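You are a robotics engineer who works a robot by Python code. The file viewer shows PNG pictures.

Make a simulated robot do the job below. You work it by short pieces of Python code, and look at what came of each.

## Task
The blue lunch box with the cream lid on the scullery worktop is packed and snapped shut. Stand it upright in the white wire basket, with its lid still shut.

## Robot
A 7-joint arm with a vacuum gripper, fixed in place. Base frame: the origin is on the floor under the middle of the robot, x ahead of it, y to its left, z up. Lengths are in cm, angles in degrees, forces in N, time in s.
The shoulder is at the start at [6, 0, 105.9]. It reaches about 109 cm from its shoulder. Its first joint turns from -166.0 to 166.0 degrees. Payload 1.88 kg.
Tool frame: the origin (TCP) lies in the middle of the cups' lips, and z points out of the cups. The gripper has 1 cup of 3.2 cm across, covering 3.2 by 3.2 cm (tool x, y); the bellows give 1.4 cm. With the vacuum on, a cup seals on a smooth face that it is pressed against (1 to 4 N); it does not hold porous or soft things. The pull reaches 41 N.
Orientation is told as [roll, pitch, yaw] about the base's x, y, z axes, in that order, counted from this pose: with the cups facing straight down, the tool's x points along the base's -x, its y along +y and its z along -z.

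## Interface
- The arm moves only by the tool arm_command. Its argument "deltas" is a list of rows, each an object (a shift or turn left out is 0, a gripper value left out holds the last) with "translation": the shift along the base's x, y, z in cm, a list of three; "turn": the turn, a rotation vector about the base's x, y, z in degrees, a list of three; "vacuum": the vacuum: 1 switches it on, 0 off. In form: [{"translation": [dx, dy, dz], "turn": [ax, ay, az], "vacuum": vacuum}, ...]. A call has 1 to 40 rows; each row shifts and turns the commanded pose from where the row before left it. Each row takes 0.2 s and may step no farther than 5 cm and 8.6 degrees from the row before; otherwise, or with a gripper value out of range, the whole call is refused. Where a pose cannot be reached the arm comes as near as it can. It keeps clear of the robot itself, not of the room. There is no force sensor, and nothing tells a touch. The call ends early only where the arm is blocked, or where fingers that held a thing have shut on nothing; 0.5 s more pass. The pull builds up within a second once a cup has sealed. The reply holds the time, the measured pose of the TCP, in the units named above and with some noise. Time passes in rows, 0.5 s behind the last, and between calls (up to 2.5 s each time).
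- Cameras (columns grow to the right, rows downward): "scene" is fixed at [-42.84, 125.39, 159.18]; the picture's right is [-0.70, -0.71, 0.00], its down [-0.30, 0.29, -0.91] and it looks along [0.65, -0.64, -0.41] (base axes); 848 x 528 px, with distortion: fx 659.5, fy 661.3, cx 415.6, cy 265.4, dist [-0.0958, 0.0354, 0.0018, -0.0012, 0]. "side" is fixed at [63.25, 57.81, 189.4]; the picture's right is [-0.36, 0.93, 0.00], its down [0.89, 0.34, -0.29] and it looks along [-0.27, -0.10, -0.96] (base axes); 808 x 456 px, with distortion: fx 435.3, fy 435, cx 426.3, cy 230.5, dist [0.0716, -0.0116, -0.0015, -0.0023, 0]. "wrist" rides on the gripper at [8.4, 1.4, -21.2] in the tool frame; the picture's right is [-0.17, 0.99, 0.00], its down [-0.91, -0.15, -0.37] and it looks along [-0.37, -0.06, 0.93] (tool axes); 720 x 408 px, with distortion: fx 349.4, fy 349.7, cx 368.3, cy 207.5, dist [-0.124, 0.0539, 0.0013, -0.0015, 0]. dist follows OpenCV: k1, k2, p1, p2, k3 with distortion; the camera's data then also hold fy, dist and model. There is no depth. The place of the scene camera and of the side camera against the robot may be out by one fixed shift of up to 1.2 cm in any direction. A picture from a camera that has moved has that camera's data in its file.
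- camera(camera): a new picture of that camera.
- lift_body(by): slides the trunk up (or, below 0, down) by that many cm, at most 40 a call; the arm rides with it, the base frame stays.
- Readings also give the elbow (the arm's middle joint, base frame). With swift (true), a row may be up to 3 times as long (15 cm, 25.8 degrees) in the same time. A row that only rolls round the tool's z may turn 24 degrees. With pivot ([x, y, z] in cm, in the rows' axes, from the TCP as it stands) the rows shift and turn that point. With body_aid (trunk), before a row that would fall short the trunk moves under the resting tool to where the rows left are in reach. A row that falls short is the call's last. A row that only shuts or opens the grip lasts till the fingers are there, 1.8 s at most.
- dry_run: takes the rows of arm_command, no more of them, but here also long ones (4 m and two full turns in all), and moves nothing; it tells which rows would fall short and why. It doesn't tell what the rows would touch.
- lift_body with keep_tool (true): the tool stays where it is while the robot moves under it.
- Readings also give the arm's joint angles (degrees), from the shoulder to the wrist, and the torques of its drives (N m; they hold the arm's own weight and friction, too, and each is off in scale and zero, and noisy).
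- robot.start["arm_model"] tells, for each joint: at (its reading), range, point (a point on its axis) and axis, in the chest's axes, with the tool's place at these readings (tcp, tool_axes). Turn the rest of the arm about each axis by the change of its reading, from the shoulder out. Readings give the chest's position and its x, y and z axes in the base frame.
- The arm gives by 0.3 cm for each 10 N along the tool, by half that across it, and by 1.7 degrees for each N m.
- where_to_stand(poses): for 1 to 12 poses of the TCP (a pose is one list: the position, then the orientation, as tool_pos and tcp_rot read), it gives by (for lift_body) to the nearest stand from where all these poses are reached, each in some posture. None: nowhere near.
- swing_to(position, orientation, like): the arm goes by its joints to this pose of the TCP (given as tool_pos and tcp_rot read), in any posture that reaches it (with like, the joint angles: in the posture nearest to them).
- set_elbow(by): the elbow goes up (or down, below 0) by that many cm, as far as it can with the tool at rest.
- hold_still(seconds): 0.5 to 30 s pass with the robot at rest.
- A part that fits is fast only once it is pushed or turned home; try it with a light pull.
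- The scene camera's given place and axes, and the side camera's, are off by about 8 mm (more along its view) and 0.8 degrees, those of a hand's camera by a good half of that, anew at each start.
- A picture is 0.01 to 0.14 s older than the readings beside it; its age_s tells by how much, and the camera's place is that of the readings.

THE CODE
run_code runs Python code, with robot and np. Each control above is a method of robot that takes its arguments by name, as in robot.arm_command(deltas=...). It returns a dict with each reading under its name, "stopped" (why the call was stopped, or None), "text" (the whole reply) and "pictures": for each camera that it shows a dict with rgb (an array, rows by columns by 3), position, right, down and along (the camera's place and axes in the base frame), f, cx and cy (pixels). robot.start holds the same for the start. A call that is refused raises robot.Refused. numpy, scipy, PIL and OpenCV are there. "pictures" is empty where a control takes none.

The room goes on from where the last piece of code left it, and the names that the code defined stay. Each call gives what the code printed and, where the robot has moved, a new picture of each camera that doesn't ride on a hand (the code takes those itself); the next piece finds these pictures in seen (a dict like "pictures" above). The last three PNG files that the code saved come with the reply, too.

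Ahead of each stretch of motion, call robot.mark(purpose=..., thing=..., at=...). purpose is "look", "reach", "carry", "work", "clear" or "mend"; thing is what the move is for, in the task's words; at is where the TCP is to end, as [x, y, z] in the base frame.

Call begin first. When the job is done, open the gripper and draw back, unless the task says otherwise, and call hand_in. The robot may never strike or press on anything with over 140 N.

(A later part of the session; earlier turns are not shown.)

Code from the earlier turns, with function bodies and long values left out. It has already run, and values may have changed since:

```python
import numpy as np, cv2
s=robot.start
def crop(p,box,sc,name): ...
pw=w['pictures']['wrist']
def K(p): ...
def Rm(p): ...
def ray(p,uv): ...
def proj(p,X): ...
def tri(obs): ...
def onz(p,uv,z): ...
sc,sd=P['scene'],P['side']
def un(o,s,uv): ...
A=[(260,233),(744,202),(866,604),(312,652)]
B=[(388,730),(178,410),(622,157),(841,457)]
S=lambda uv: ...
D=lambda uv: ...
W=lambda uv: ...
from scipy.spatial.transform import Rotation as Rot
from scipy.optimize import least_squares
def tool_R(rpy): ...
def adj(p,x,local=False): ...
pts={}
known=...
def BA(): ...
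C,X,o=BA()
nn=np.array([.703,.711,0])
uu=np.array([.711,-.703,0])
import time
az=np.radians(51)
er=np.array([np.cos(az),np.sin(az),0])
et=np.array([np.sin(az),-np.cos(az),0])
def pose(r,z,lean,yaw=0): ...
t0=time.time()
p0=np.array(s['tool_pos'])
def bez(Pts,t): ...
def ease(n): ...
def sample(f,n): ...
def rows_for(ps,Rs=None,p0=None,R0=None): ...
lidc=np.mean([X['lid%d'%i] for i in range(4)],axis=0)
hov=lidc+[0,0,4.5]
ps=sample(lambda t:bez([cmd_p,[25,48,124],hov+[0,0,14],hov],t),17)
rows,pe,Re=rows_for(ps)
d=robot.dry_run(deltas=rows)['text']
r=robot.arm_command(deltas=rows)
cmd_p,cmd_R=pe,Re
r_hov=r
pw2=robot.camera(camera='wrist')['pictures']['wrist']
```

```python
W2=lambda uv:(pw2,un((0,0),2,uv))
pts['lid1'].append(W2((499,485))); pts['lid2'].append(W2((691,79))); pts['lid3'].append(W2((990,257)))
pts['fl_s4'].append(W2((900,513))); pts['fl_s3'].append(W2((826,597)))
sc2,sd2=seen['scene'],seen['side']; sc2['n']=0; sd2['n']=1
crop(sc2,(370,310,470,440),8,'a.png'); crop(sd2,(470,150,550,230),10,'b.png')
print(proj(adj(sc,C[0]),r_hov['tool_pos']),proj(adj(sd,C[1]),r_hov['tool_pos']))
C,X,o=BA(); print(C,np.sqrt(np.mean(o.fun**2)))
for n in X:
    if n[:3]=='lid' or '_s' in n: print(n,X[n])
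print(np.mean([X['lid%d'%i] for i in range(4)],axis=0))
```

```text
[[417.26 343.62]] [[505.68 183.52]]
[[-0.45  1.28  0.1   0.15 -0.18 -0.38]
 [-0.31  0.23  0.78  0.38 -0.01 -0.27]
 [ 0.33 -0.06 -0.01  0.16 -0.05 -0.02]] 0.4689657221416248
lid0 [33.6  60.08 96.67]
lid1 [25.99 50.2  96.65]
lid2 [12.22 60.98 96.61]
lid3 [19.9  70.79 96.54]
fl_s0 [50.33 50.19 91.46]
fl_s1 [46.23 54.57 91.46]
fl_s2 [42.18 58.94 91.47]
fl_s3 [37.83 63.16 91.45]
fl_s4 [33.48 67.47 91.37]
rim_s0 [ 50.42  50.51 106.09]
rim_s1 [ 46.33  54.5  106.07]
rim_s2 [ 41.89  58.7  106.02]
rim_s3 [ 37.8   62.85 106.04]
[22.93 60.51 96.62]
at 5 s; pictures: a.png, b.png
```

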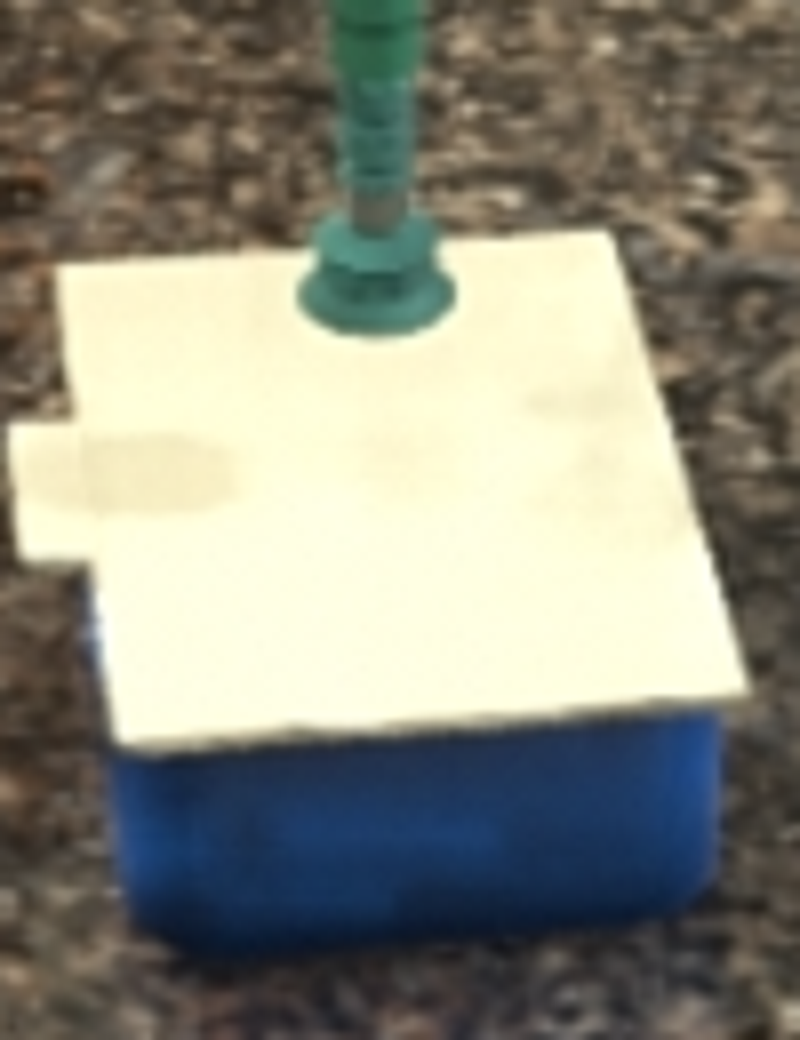

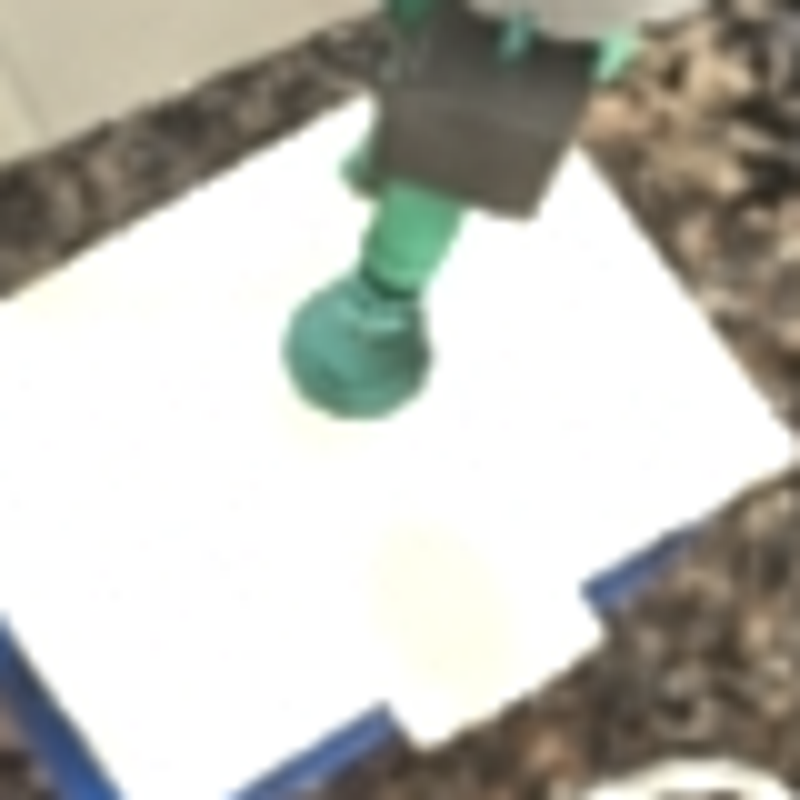

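```python
tp=np.array(r_hov['tool_pos'])
known+= [(sc,un((370,310),8,(377,297)),tp),(sd,un((470,150),10,(357,350)),tp)]*3
pts['ct']=[(sd,(348.5,217)),(pw,(393,177)),W2((259,680))]
C,X,o=BA(); print(C,np.sqrt(np.mean(o.fun**2)))
for n in X: print(n,X[n])
lidc=np.mean([X['lid%d'%i] for i in range(4)],axis=0);print(lidc)
for p,uv,Xi in known[:5]: print(proj(adj(p,C[p['n']]),Xi)[0]-uv)
e=(X['lid2']+X['lid3'])/2; inw=(lidc-e)/np.linalg.norm(lidc-e)
for h in (5,5.5,6,6.5,7): print(h,(proj(adj(sc,C[0]),e+inw*0.3-[0,0,h])[0]+.5-[370,310])*8)
```

```text
[[ 0.02  0.89  0.41  0.21 -0.02 -0.41]
 [-0.56  0.42  0.93  0.09 -0.25 -0.1 ]
 [ 0.27 -0.06 -0.36  0.1  -0.16  0.02]] 0.5097949939099738
lid0 [33.36 60.08 97.15]
lid1 [25.8  50.27 97.08]
lid2 [12.08 60.98 97.1 ]
lid3 [19.68 70.74 97.06]
fl_n0 [33.02 72.29 91.96]
fl_n1 [36.14 75.58 92.01]
fl_n2 [39.33 78.72 92.01]
fl_n3 [42.49 81.99 92.05]
fl_f0 [67.56 57.07 91.94]
fl_f1 [64.35 53.7  91.94]
fl_f2 [61.29 50.58 91.92]
h0 [ 67.2   54.39 107.86]
h1 [ 60.28  47.51 108.  ]
rim_n0 [ 33.04  72.55 106.51]
rim_n1 [ 36.23  75.7  106.5 ]
rim_n2 [ 39.46  78.9  106.5 ]
rim_n3 [ 42.54  82.06 106.52]
fl_s0 [50.03 50.24 91.97]
fl_s1 [45.94 54.6  91.98]
fl_s2 [41.9  58.95 91.99]
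fl_s3 [37.54 63.18 91.95]
fl_s4 [33.2  67.46 91.88]
rim_s0 [ 50.19  50.56 106.48]
rim_s1 [ 46.11  54.54 106.47]
rim_s2 [ 41.67  58.72 106.43]
rim_s3 [ 37.57  62.88 106.44]
fl_o0 [64.14 64.28 91.97]
fl_o1 [60.05 68.6  91.97]
fl_o2 [55.78 72.82 91.97]
fl_o3 [51.55 77.05 91.98]
fl_o4 [47.26 81.23 91.98]
ct [39.1  28.58 91.19]
[22.73 60.52 97.1 ]
[-0.33  1.43]
[0.13 0.33]
[0.35 0.39]
[ 0.61 -0.11]
[ 0.1  -0.15]
5 [433.16 914.66]
5.5 [433.16 934.91]
6 [433.17 955.08]
6.5 [433.18 975.15]
7 [433.19 995.13]
at 5 s; pictures: none, as the robot has not moved
```

```python
tgt=np.array([22.72,60.53,96.2])
ps=[cmd_p+(tgt-cmd_p)*e for e in ease(6)]
rows,pe,Re=rows_for(ps); rows[3]['vacuum']=1
rows+=[{'vacuum':1}]*2
robot.mark(purpose='reach',thing='blue lunch box',at=[float(v) for v in tgt])
r=robot.arm_command(deltas=rows); cmd_p,cmd_R=pe,Re; print(r['text']); r_grip=r
pw3=robot.camera(camera='wrist')['pictures']['wrist']; pw3['n']=2
crop(pw3,(0,0,720,408),2,'c.png')
sc3=robot.camera(camera='scene')['pictures']['scene']; crop(sc3,(370,310,470,440),8,'a.png')
```

```text
t: 6.3
tool_pos: [22.78, 60.44, 97.01]
tcp_rot: [0.2, -0.1, 0.1]
joint angles: [-74.5, 26.5, 15.8, 65.7, -24.8, 85.2, 49.7]
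joint torques: [-1.46, 8.46, 10.58, 10.01, 0.65, 0.22, 0.04]
elbow: [12.68, 24.41, 135.71]
joints allow a turn about the tool's z of: [120.0, -220.0]
trunk travel left (down, up): [-50.2, 8.8]
chest position: [-0.08, -0.02, 105.91]
chest axes: [[1.0, -0.0001, 0.0006], [0.0001, 1.0, 0.0003], [-0.0006, -0.0003, 1.0]]
at 6 s; pictures: scene, side, c.png, a.png
```

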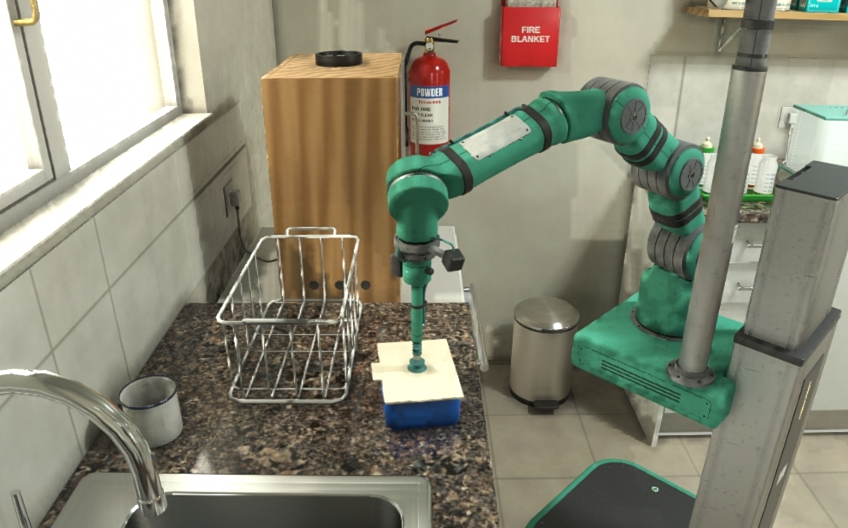

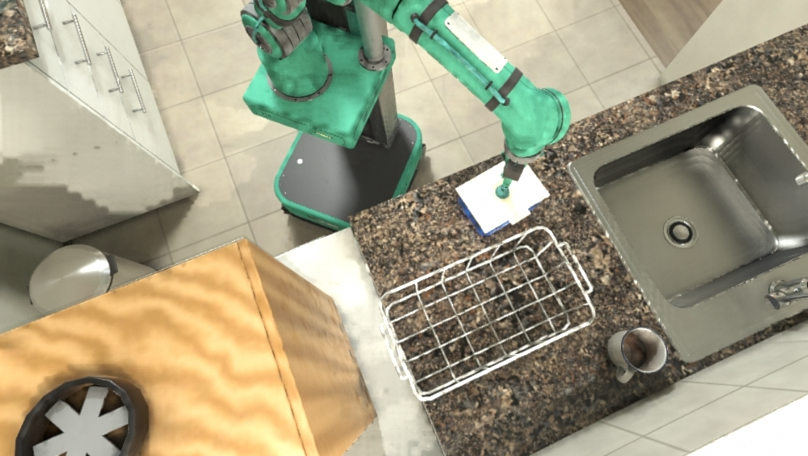

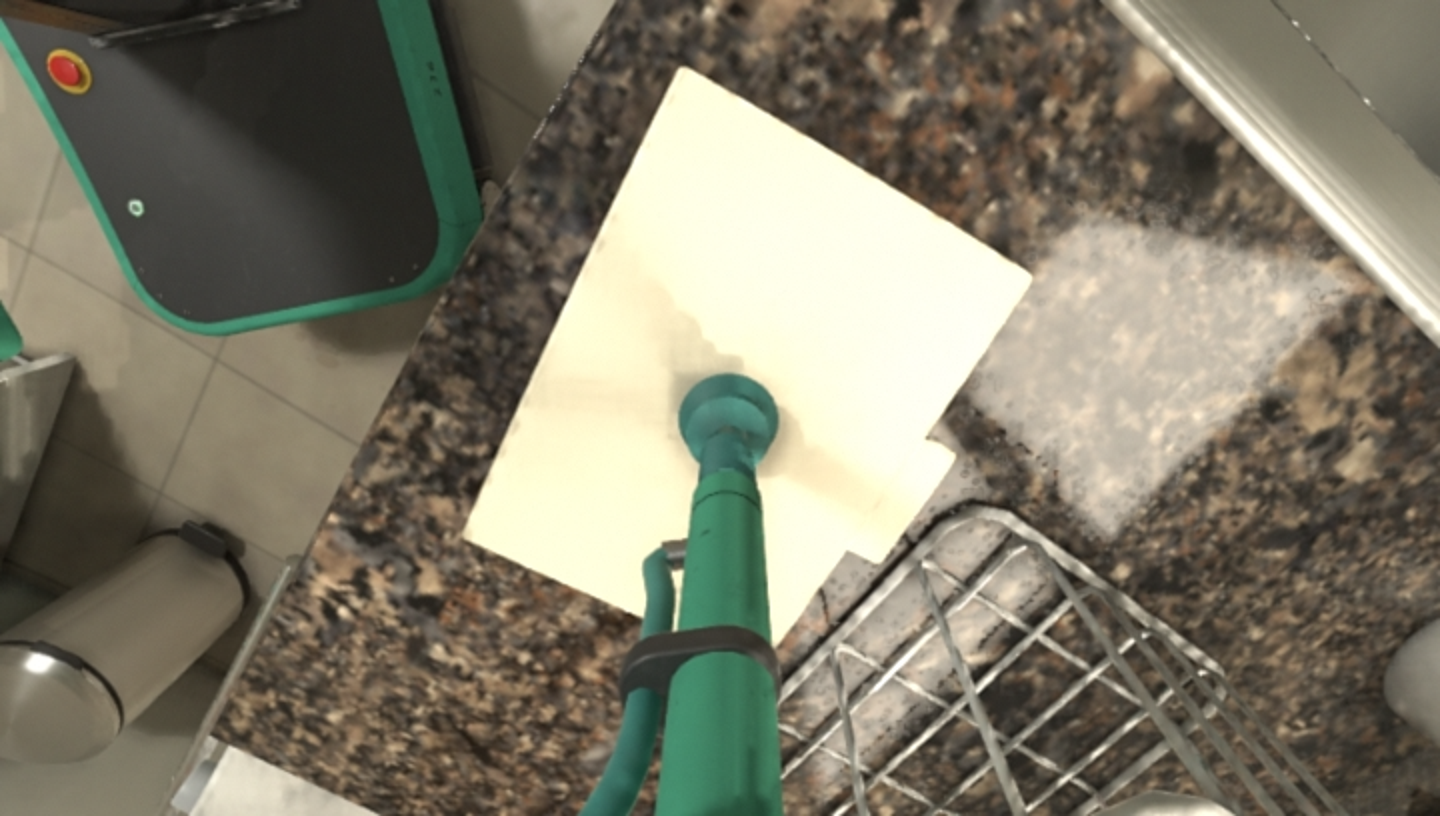

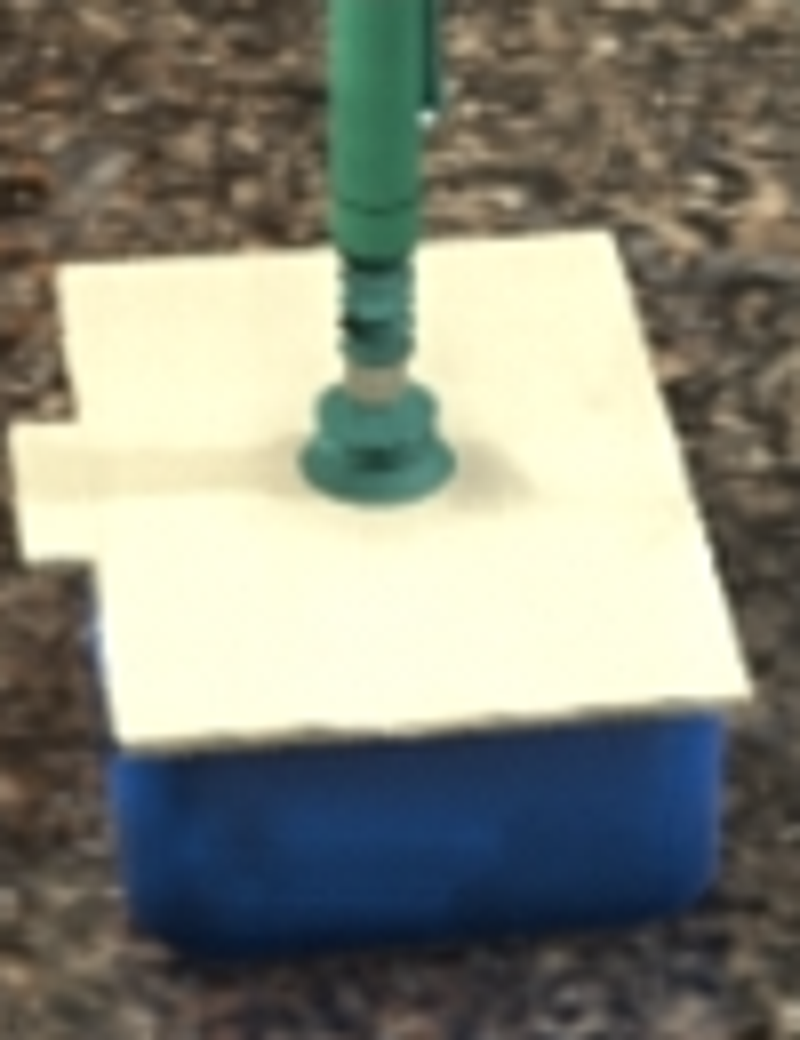

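```python
tgt=cmd_p+[0,0,3.0]
ps=[cmd_p+(tgt-cmd_p)*e for e in ease(6)]
rows,pe,Re=rows_for(ps)
robot.mark(purpose='carry',thing='blue lunch box',at=[float(v) for v in tgt])
r=robot.arm_command(deltas=rows); cmd_p,cmd_R=pe,Re; print(r['text'],cmd_p); r_l=r
pw4=robot.camera(camera='wrist')['pictures']['wrist']; pw4['n']=2
crop(pw4,(0,0,720,408),2,'c.png')
sc3=robot.camera(camera='scene')['pictures']['scene']; crop(sc3,(370,310,470,440),8,'a.png')
```

```text
t: 8.6
tool_pos: [22.78, 60.66, 99.36]
tcp_rot: [-0.2, 0.0, 0.0]
joint angles: [-74.5, 27.0, 13.9, 64.1, -26.4, 89.6, 48.1]
joint torques: [-0.19, 1.53, 4.0, 5.16, 0.03, 0.05, -0.01]
elbow: [12.7, 24.03, 135.97]
joints allow a turn about the tool's z of: [120.0, -220.0]
trunk travel left (down, up): [-50.2, 8.8]
chest position: [-0.04, -0.05, 105.78]
chest axes: [[1.0, 0.0, 0.0005], [0.0, 1.0, -0.0004], [-0.0005, 0.0004, 1.0]] [22.72 60.53 99.2 ]
at 9 s; pictures: scene, side, c.png, a.png
```

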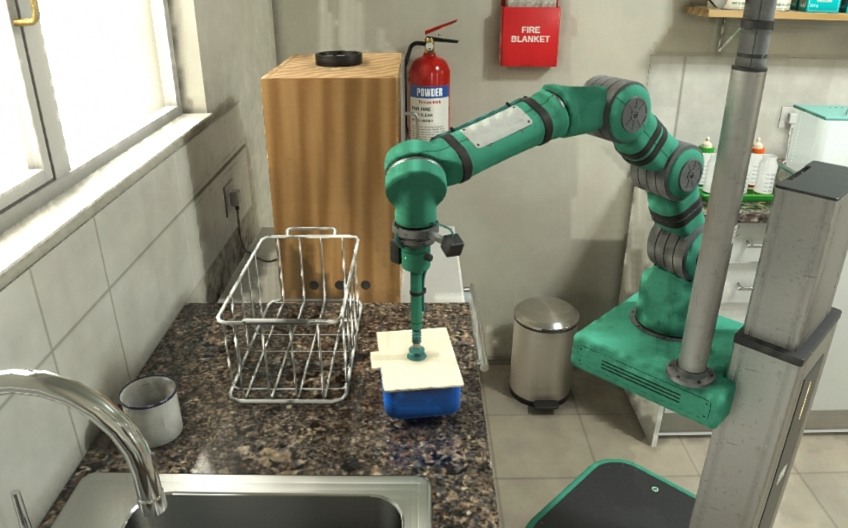

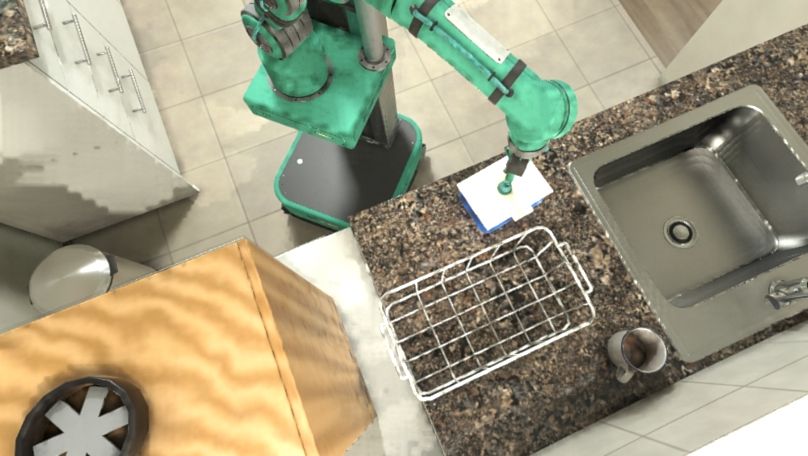

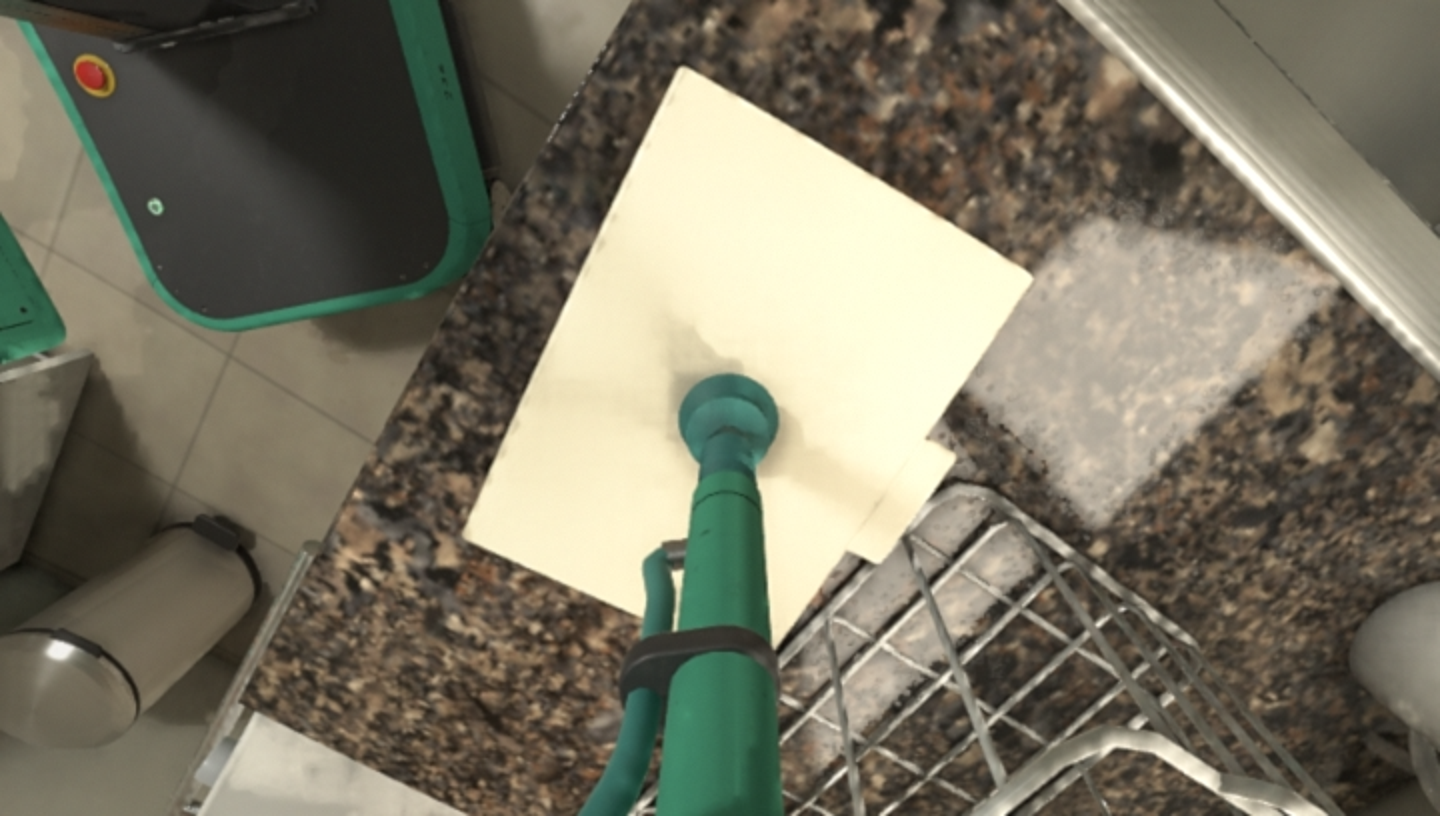

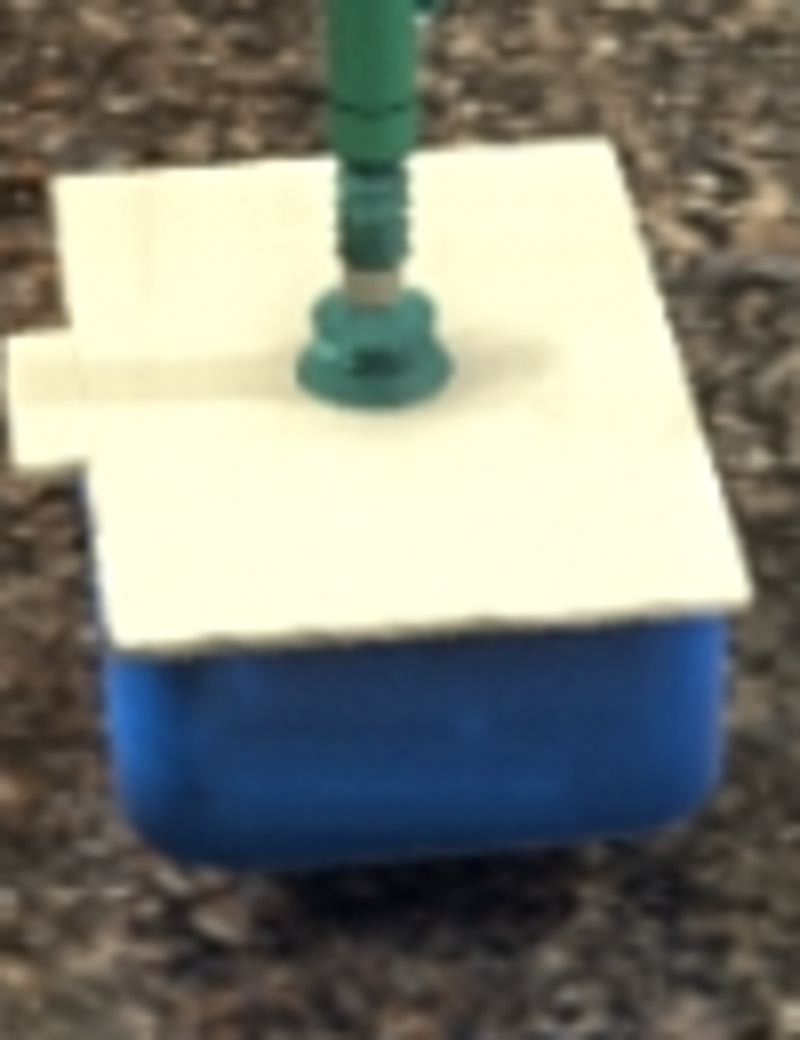

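```python
robot.mark(purpose='carry',thing='blue lunch box',at=[22.8,60.6,108.0])
r=robot.lift_body(by=8.7); print(r['text']); r_t=r
cmd_p=cmd_p+[0,0,8.7]
pw5=robot.camera(camera='wrist')['pictures']['wrist']; pw5['n']=2
crop(pw5,(0,0,720,408),2,'c.png')
# basket frame
u=(X['fl_s0']-X['fl_s4'])+(X['fl_o0']-X['fl_o4']); u[2]=0; u/=np.linalg.norm(u); n=np.array([-u[1],u[0],0]); O=np.array([6,0,0.])
print(u,n,np.degrees(np.arctan2(u[1],u[0])))
for k in X: print(k,round((X[k]-O)@n,2),round((X[k]-O)@u,2))
ub=(X['lid0']-X['lid3'])+(X['lid1']-X['lid2']); print(np.degrees(np.arctan2(ub[1],ub[0])),np.linalg.norm(ub)/2,np.linalg.norm(X['lid0']-X['lid1']))
```

```text
t: 10.2
tool_pos: [22.72, 60.57, 107.98]
tcp_rot: [-0.1, 0.0, 0.0]
joint angles: [-74.5, 27.1, 13.1, 64.9, -26.3, 89.3, 48.1]
joint torques: [-0.21, 1.55, 4.16, 5.27, -0.02, 0.11, -0.02]
elbow: [12.49, 24.04, 144.63]
trunk travel left (down, up): [-58.9, 0.1]
chest position: [-0.02, 0.04, 114.54]
chest axes: [[1.0, 0.0, 0.0006], [0.0, 1.0, -0.0003], [-0.0006, 0.0003, 1.0]]
[ 0.7  -0.71  0.  ] [0.71 0.7  0.  ] -45.3939746721348
lid0 61.67 -23.56
lid1 49.39 -21.88
lid2 47.15 -39.15
lid3 59.42 -40.76
fl_n0 70.0 -32.49
fl_n1 74.53 -32.65
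fl_n2 79.01 -32.64
fl_n3 83.56 -32.75
fl_f0 83.9 2.6
fl_f1 79.25 2.75
fl_f2 74.89 2.82
h0 81.77 4.25
h1 72.0 4.29
rim_n0 70.2 -32.67
rim_n1 74.68 -32.66
rim_n2 79.23 -32.68
rim_n3 83.64 -32.77
fl_s0 66.63 -4.85
fl_s1 66.78 -10.83
fl_s2 66.95 -16.76
fl_s3 66.82 -22.83
fl_s4 66.74 -28.93
rim_s0 66.97 -4.96
rim_s1 66.86 -10.66
rim_s2 66.63 -16.76
rim_s3 66.63 -22.59
fl_o0 86.53 -4.94
fl_o1 86.65 -10.88
fl_o2 86.58 -16.89
fl_o3 86.54 -22.87
fl_o4 86.41 -28.86
ct 43.64 2.9
-37.969482141394465 17.374079431845335 12.389065104754717
at 10 s; pictures: scene, side, c.png
```

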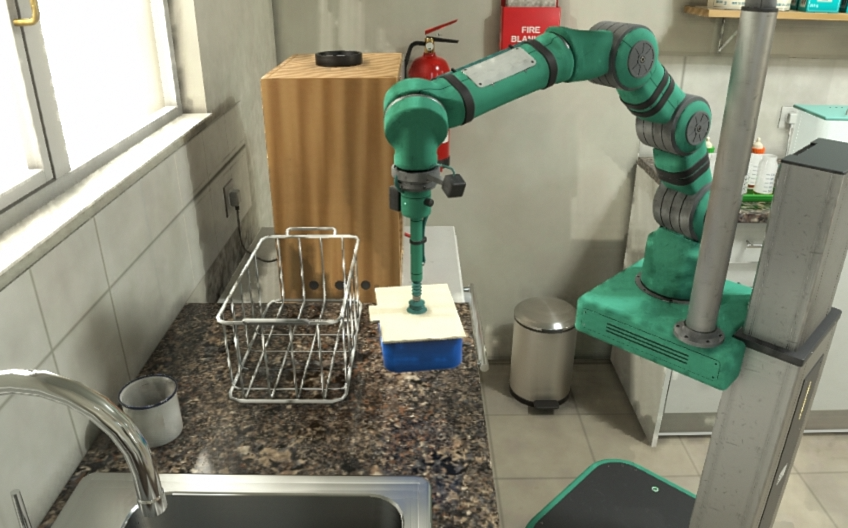

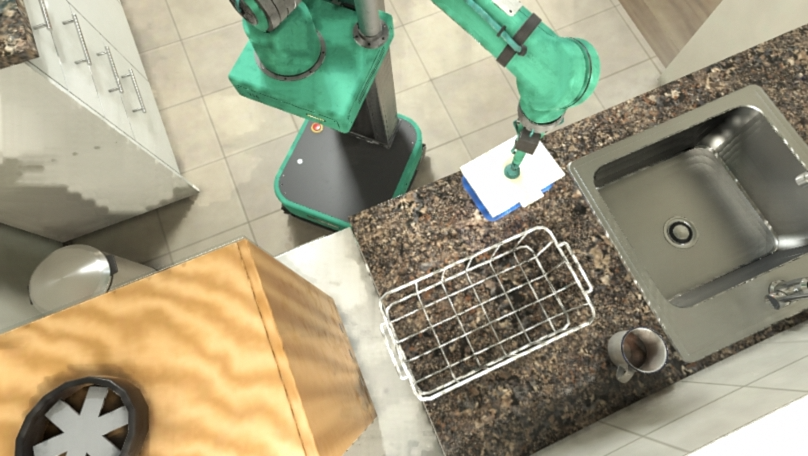

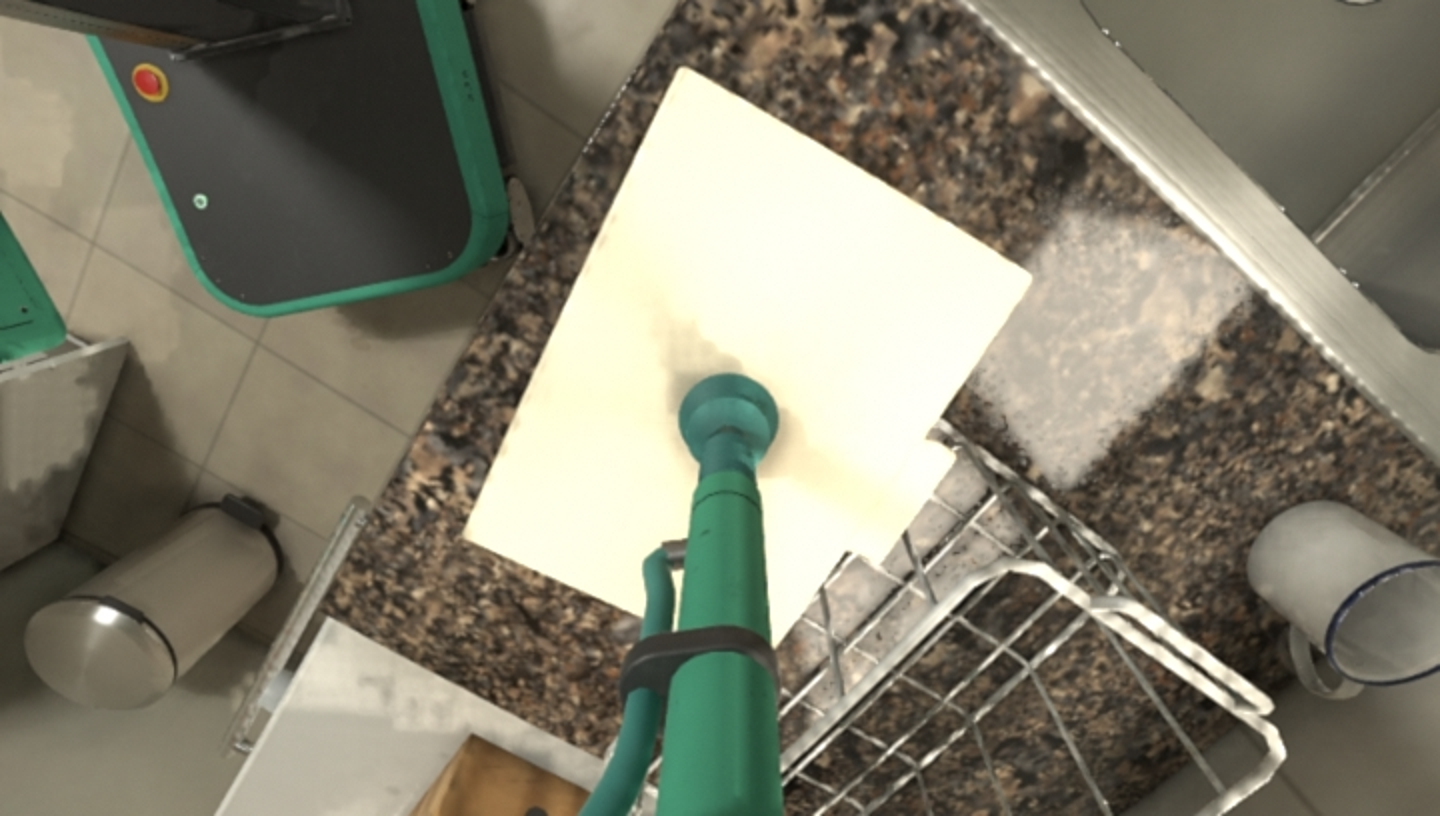

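```python
ez=np.array([0,0,1.])
def topose(q): return O+n*q[0]+u*q[1]+ez*q[2], Rot.from_rotvec(np.radians(q[3])*u)*Rot.from_euler('z',q[4],degrees=True)
q0=np.array([(cmd_p-O)@n,(cmd_p-O)@u,cmd_p[2],0,0]); print(q0)
wall=[]
for z in np.r_[np.arange(93,106.5,1),106.5]:
    for a in np.arange(-32.7,2.8,.5): wall+=[O+n*66.75+u*a+ez*z,O+n*86.55+u*a+ez*z]
    for a in np.arange(66.75,86.6,.5): wall+=[O+n*a+u*2.7+ez*z,O+n*a-u*32.7+ez*z]
for a in np.arange(71.5,82,.5): wall+=[O+n*a+u*4.3+ez*108,O+n*a-u*34.3+ez*108]
wall=np.array(wall); ub[2]=0; ub/=np.linalg.norm(ub); nb=np.array([-ub[1],ub[0],0]); Bx=np.array([nb,ub,ez])
def clear(p,R):
    l=R.inv().apply(wall-p)@Bx.T
    d=lambda c,h:np.linalg.norm(np.maximum(abs(l-c)-h,0),axis=1).min()
    return min(d([0,0,-3],[6.2,8.7,3]),d([7,0,-.3],[.9,2.5,.3]))-.35
def Lw(p,R): return np.linalg.norm(p+R.apply([0,0,30.6])-[6,0,114.55])
q1=np.array([75.0,-9.2,112.5,10.5,-7.4])
Q1=sample(lambda t:bez([q0,q0+[0,2,10,0,-2],[63,-17,119,6,-7.4],[74.5,-9.2,119,13,-7.4],q1],t),20)
q2=np.array([75.5,-9.2,99.0,0,-7.4])
Q2=sample(lambda t:bez([q1,[75.3,-9.2,105,4,-7.4],q2],t),11)
for q in Q1+Q2:
    p,R=topose(q); print(q,round(clear(p,R),2),round(Lw(p,R),2))
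pr=[topose(q) for q in Q1+Q2]
rows,pe,Re=rows_for([a for a,b in pr],[b for a,b in pr]); print(max(np.linalg.norm(r['translation']) for r in rows))
print(robot.dry_run(deltas=rows)['text'])
```

```text
[ 54.41 -31.35 107.9    0.     0.  ]
[ 54.41 -31.3  108.16   0.    -0.05] 3.97 67.28
[ 54.44 -31.1  108.9    0.02  -0.22] 4.18 67.48
[ 54.58 -30.7  110.03   0.12  -0.52] 4.61 67.78
[ 54.91 -29.98 111.42   0.34  -0.98] 4.32 68.18
[ 55.53 -28.88 112.88   0.77  -1.58] 3.77 68.62
[ 56.48 -27.43 114.24   1.41  -2.3 ] 3.35 69.1
[ 57.73 -25.7  115.39   2.24  -3.06] 3.37 69.6
[ 59.23 -23.8  116.31   3.22  -3.82] 3.88 70.13
[ 60.93 -21.8  117.     4.3   -4.55] 4.55 70.71
[ 62.76 -19.79 117.45   5.44  -5.21] 4.93 71.33
[ 64.67 -17.81 117.69   6.59  -5.8 ] 5.01 71.99
[ 66.61 -15.92 117.72   7.71  -6.29] 4.79 72.68
[ 68.51 -14.17 117.54   8.76  -6.69] 4.3 73.37
[ 70.33 -12.6  117.15   9.67  -7.  ] 3.55 74.04
[ 71.97 -11.28 116.52  10.39  -7.21] 2.65 74.64
[ 73.34 -10.24 115.64  10.84  -7.33] 2.28 75.12
[ 74.31  -9.58 114.56  10.97  -7.38] 2.44 75.4
[ 74.81  -9.28 113.51  10.82  -7.4 ] 2.68 75.48
[ 74.97  -9.21 112.77  10.6   -7.4 ] 2.68 75.46
[ 75.   -9.2 112.5  10.5  -7.4] 2.65 75.43
[ 75.01  -9.2  112.19  10.23  -7.4 ] 2.59 75.47
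[ 75.05  -9.2  111.32   9.49  -7.4 ] 2.42 75.58
[ 75.1   -9.2  110.04   8.4   -7.4 ] 2.22 75.74
[ 75.16  -9.2  108.44   7.08  -7.4 ] 2.03 75.96
[ 75.23  -9.2  106.67   5.64  -7.4 ] 1.95 76.22
[ 75.3   -9.2  104.83   4.21  -7.4 ] 2.03 76.51
[ 75.36  -9.2  103.06   2.86  -7.4 ] 2.08 76.81
[ 75.42  -9.2  101.46   1.7   -7.4 ] 2.12 77.09
[ 75.46  -9.2  100.18   0.8   -7.4 ] 2.16 77.32
[75.49 -9.2  99.31  0.21 -7.4 ] 2.19 77.48
[75.5 -9.2 99.   0.  -7.4] 2.2 77.53
2.7610108951786603
every row is in reach
at 10 s; pictures: scene, side
```

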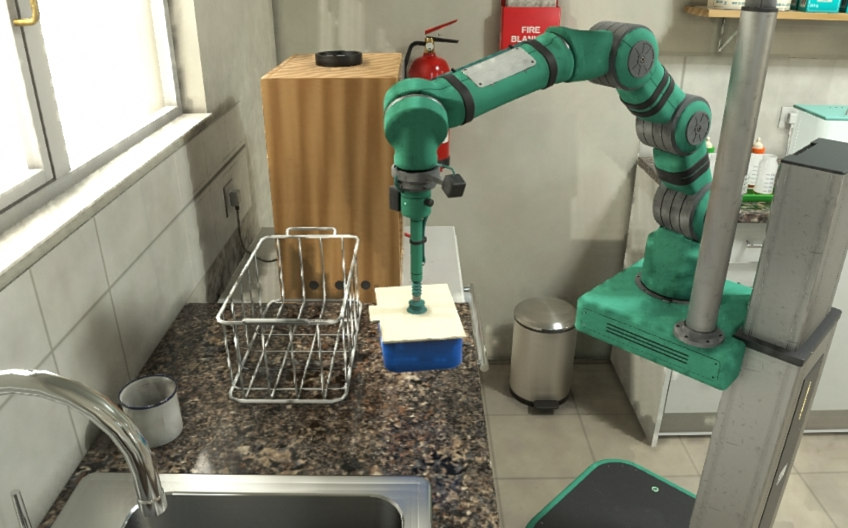

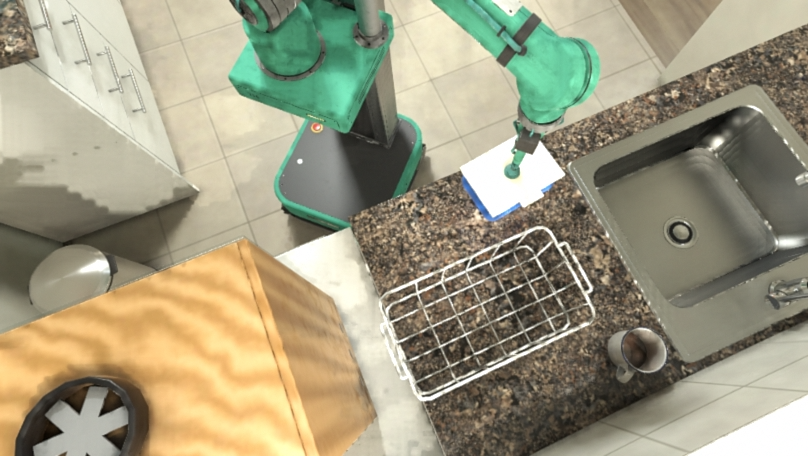

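```python
Q1=sample(lambda t:bez([q0,q0+[0,2,10,0,-2],[63,-17,119,5,-7.4],[74.8,-9.2,119,11,-7.4],[75.1,-9.2,112.5,9,-7.4]],t),18); q1=Q1[-1]
pr=[topose(q) for q in Q1]; print(min(clear(*a) for a in pr),max(Lw(*a) for a in pr))
rows,pe,Re=rows_for([a for a,b in pr],[b for a,b in pr])
assert 'every row' in robot.dry_run(deltas=rows)['text']
fin=topose([75.5,-9.2,98,0,-7.4])[0]
robot.mark(purpose='carry',thing='blue lunch box',at=[float(v) for v in fin])
r=robot.arm_command(deltas=rows); cmd_p,cmd_R=pe,Re; print(r['text'],cmd_p,cmd_R.as_euler('xyz',degrees=True)); r_c=r
pw6=robot.camera(camera='wrist')['pictures']['wrist']; pw6['n']=2
crop(pw6,(0,0,720,408),2,'c.png')
sc6=robot.camera(camera='scene')['pictures']['scene']; crop(sc6,(200,170,380,420),4,'a.png')
sd6=robot.camera(camera='side')['pictures']['side']; crop(sd6,(365,210,610,415),4,'b.png')
```

```text
2.391761417944082 76.4186490151247
t: 14.1
tool_pos: [52.92, 59.2, 112.72]
tcp_rot: [7.2, -6.0, -8.0]
joint angles: [-52.1, 48.9, 1.2, 37.5, -32.3, 100.1, 29.0]
joint torques: [0.53, 1.0, 4.9, 5.71, 0.08, -0.18, 0.05]
elbow: [26.09, 26.0, 137.43]
joints allow a turn about the tool's z of: [140.0, -200.0]
trunk travel left (down, up): [-58.9, 0.1]
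chest position: [-0.06, 0.01, 114.55]
chest axes: [[1.0, 0.0, 0.0009], [0.0, 1.0, -0.0001], [-0.0009, 0.0001, 1.0]] [ 53.01  59.29 112.5 ] [ 7.11 -5.53 -7.74]
at 14 s; pictures: scene, side, c.png, a.png, b.png
```

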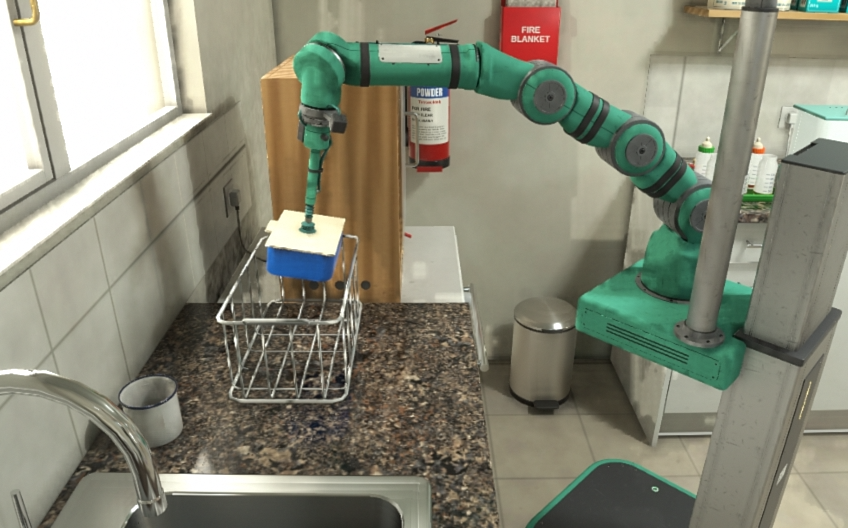

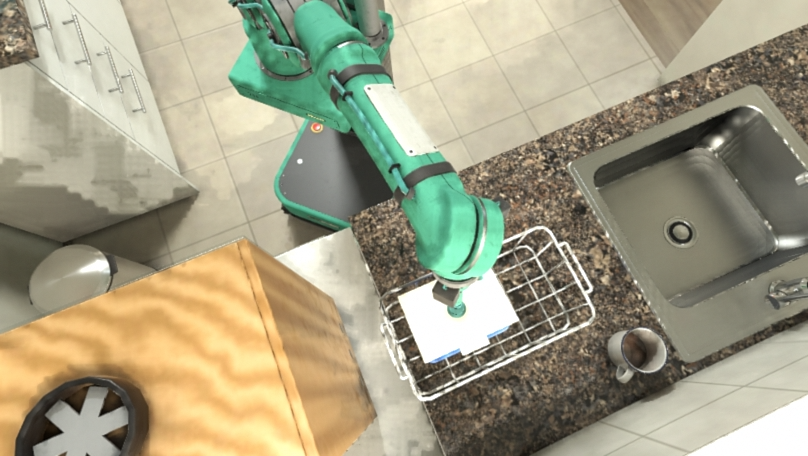

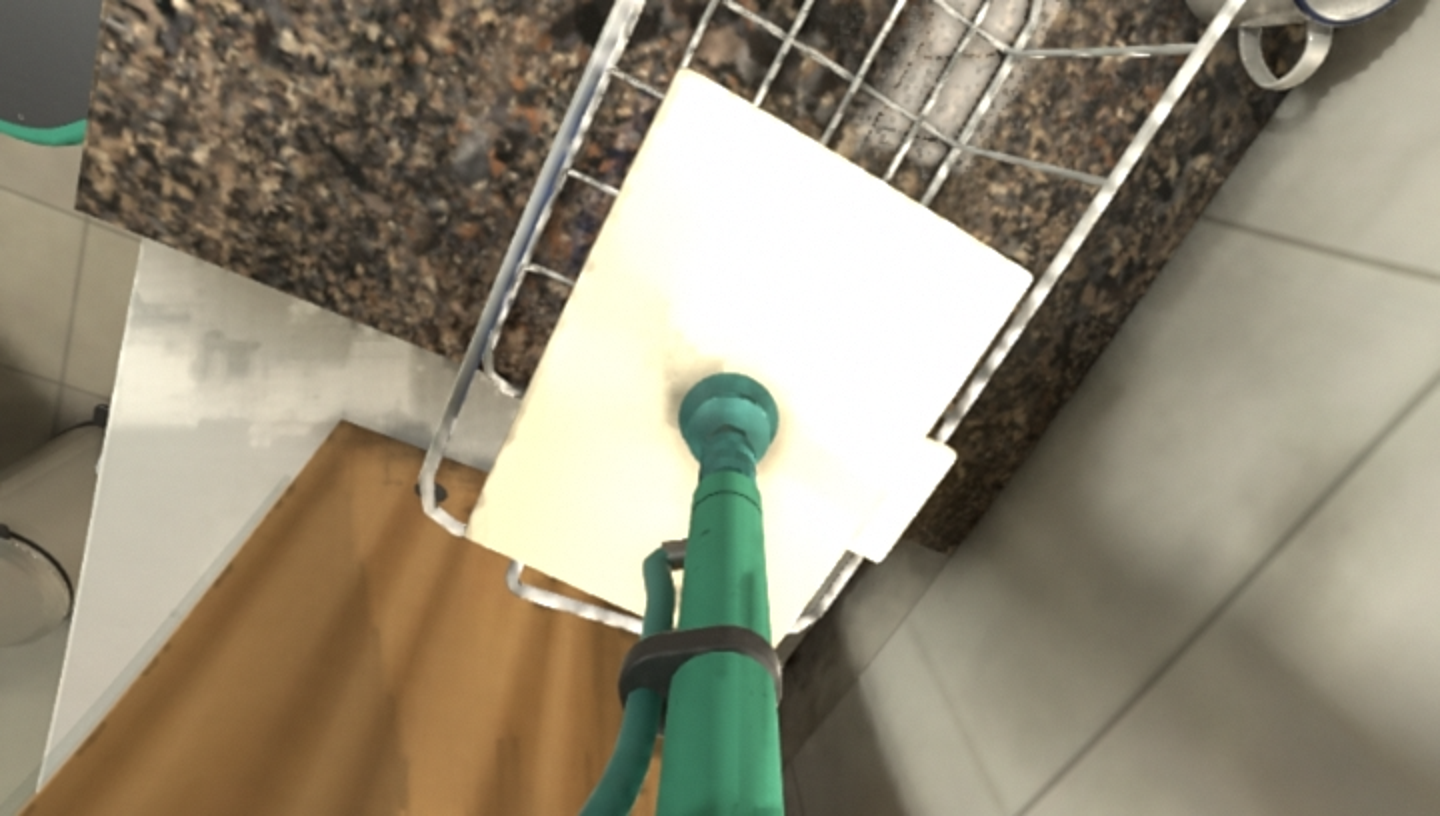

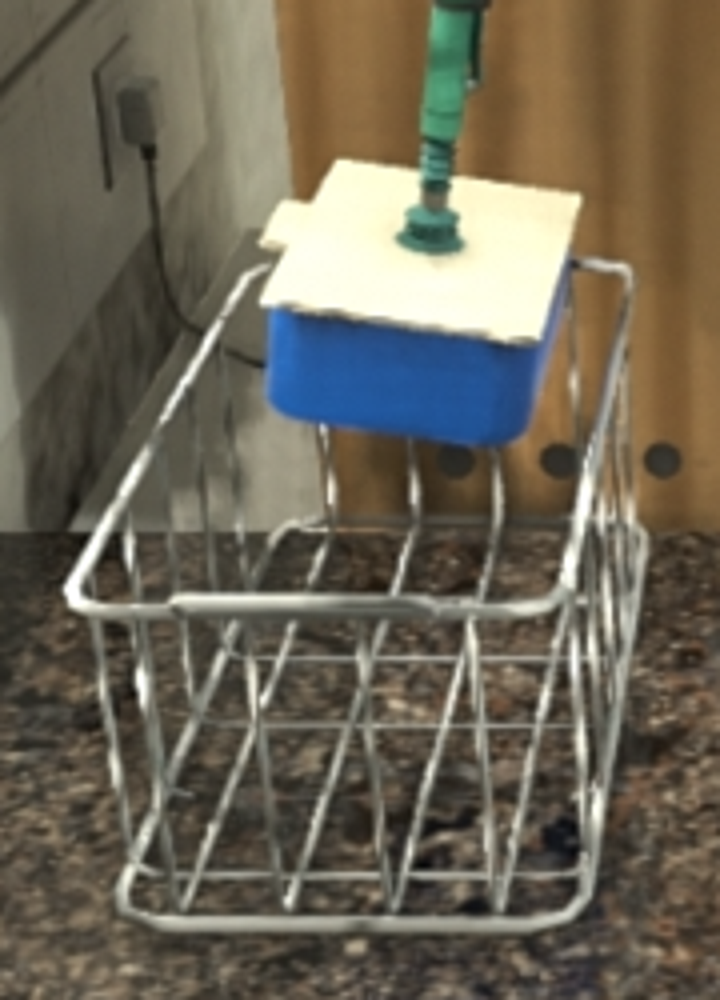

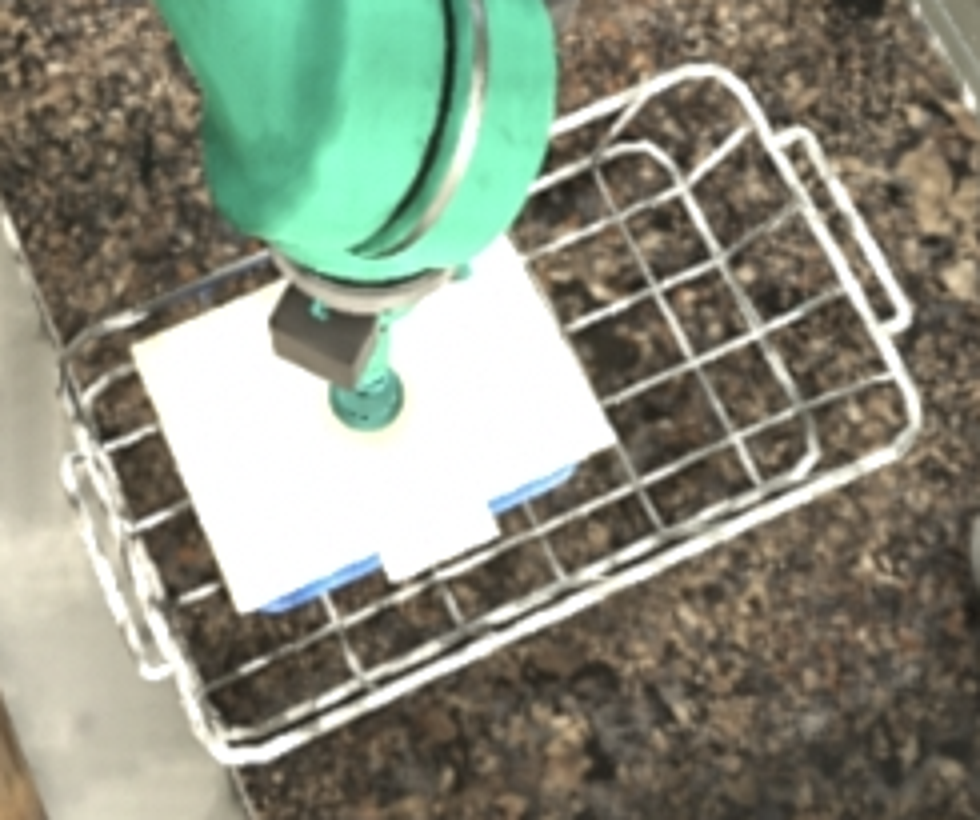

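```python
q2=np.array([75.55,-9.3,97.75,0,-7.4])
def f(t):
    q=q1+(q2-q1)*t; q[3]=9*max(0,1-t/0.93)**1.1; q[0]=q1[0]+(q2[0]-q1[0])*min(1,t*2); return q
T=np.arange(1,16)/15; E=6*T**2-8*T**3+3*T**4
Q2=[f(e) for e in E]; pr=[topose(q) for q in Q2]; print(min(clear(*a) for a in pr),max(Lw(*a) for a in pr)); print(np.array(Q2))
rows,pe,Re=rows_for([a for a,b in pr],[b for a,b in pr])
assert 'every row' in robot.dry_run(deltas=rows)['text']
robot.mark(purpose='carry',thing='blue lunch box',at=[float(v) for v in pe])
r=robot.arm_command(deltas=rows); cmd_p,cmd_R=pe,Re; print(r['text'],cmd_p,cmd_R.as_euler('xyz',degrees=True)); r_d=r
def look():
    global pw7,sc7,sd7
    pw7=robot.camera(camera='wrist')['pictures']['wrist']; pw7['n']=2
    crop(pw7,(0,0,720,408),2,'c.png')
    sc7=robot.camera(camera='scene')['pictures']['scene']; crop(sc7,(200,210,380,420),5,'a.png')
    sd7=robot.camera(camera='side')['pictures']['side']; crop(sd7,(365,210,610,415),5,'b.png')
look()
```

```text
2.1847015817118356 77.52499092676813
[[ 75.12  -9.2  112.14   8.74  -7.4 ]
 [ 75.18  -9.21 111.19   8.06  -7.4 ]
 [ 75.26  -9.22 109.83   7.1   -7.4 ]
 [ 75.36  -9.23 108.22   5.96  -7.4 ]
 [ 75.47  -9.24 106.49   4.77  -7.4 ]
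 [ 75.55  -9.25 104.76   3.61  -7.4 ]
 [ 75.55  -9.26 103.12   2.54  -7.4 ]
 [ 75.55  -9.27 101.65   1.61  -7.4 ]
 [ 75.55  -9.28 100.39   0.85  -7.4 ]
 [ 75.55  -9.29  99.39   0.29  -7.4 ]
 [ 75.55  -9.29  98.65   0.    -7.4 ]
 [ 75.55  -9.3   98.15   0.    -7.4 ]
 [ 75.55  -9.3   97.88   0.    -7.4 ]
 [ 75.55  -9.3   97.77   0.    -7.4 ]
 [ 75.55  -9.3   97.75   0.    -7.4 ]]
t: 17.2
tool_pos: [53.37, 59.6, 97.93]
tcp_rot: [0.2, 0.0, -7.4]
joint angles: [-51.5, 64.8, 0.4, 29.4, -32.0, 102.9, 26.8]
joint torques: [-0.55, -0.9, 4.34, 5.57, 0.14, -0.05, 0.05]
elbow: [29.17, 29.12, 127.63]
joints allow a turn about the tool's z of: [150.0, -200.0]
trunk travel left (down, up): [-58.9, 0.1]
chest position: [-0.02, 0.05, 114.55]
chest axes: [[1.0, 0.0, 0.0005], [0.0, 1.0, -0.0004], [-0.0005, 0.0004, 1.0]] [53.26 59.67 97.75] [ 0.   0.  -7.4]
at 17 s; pictures: scene, side, c.png, a.png, b.png
```

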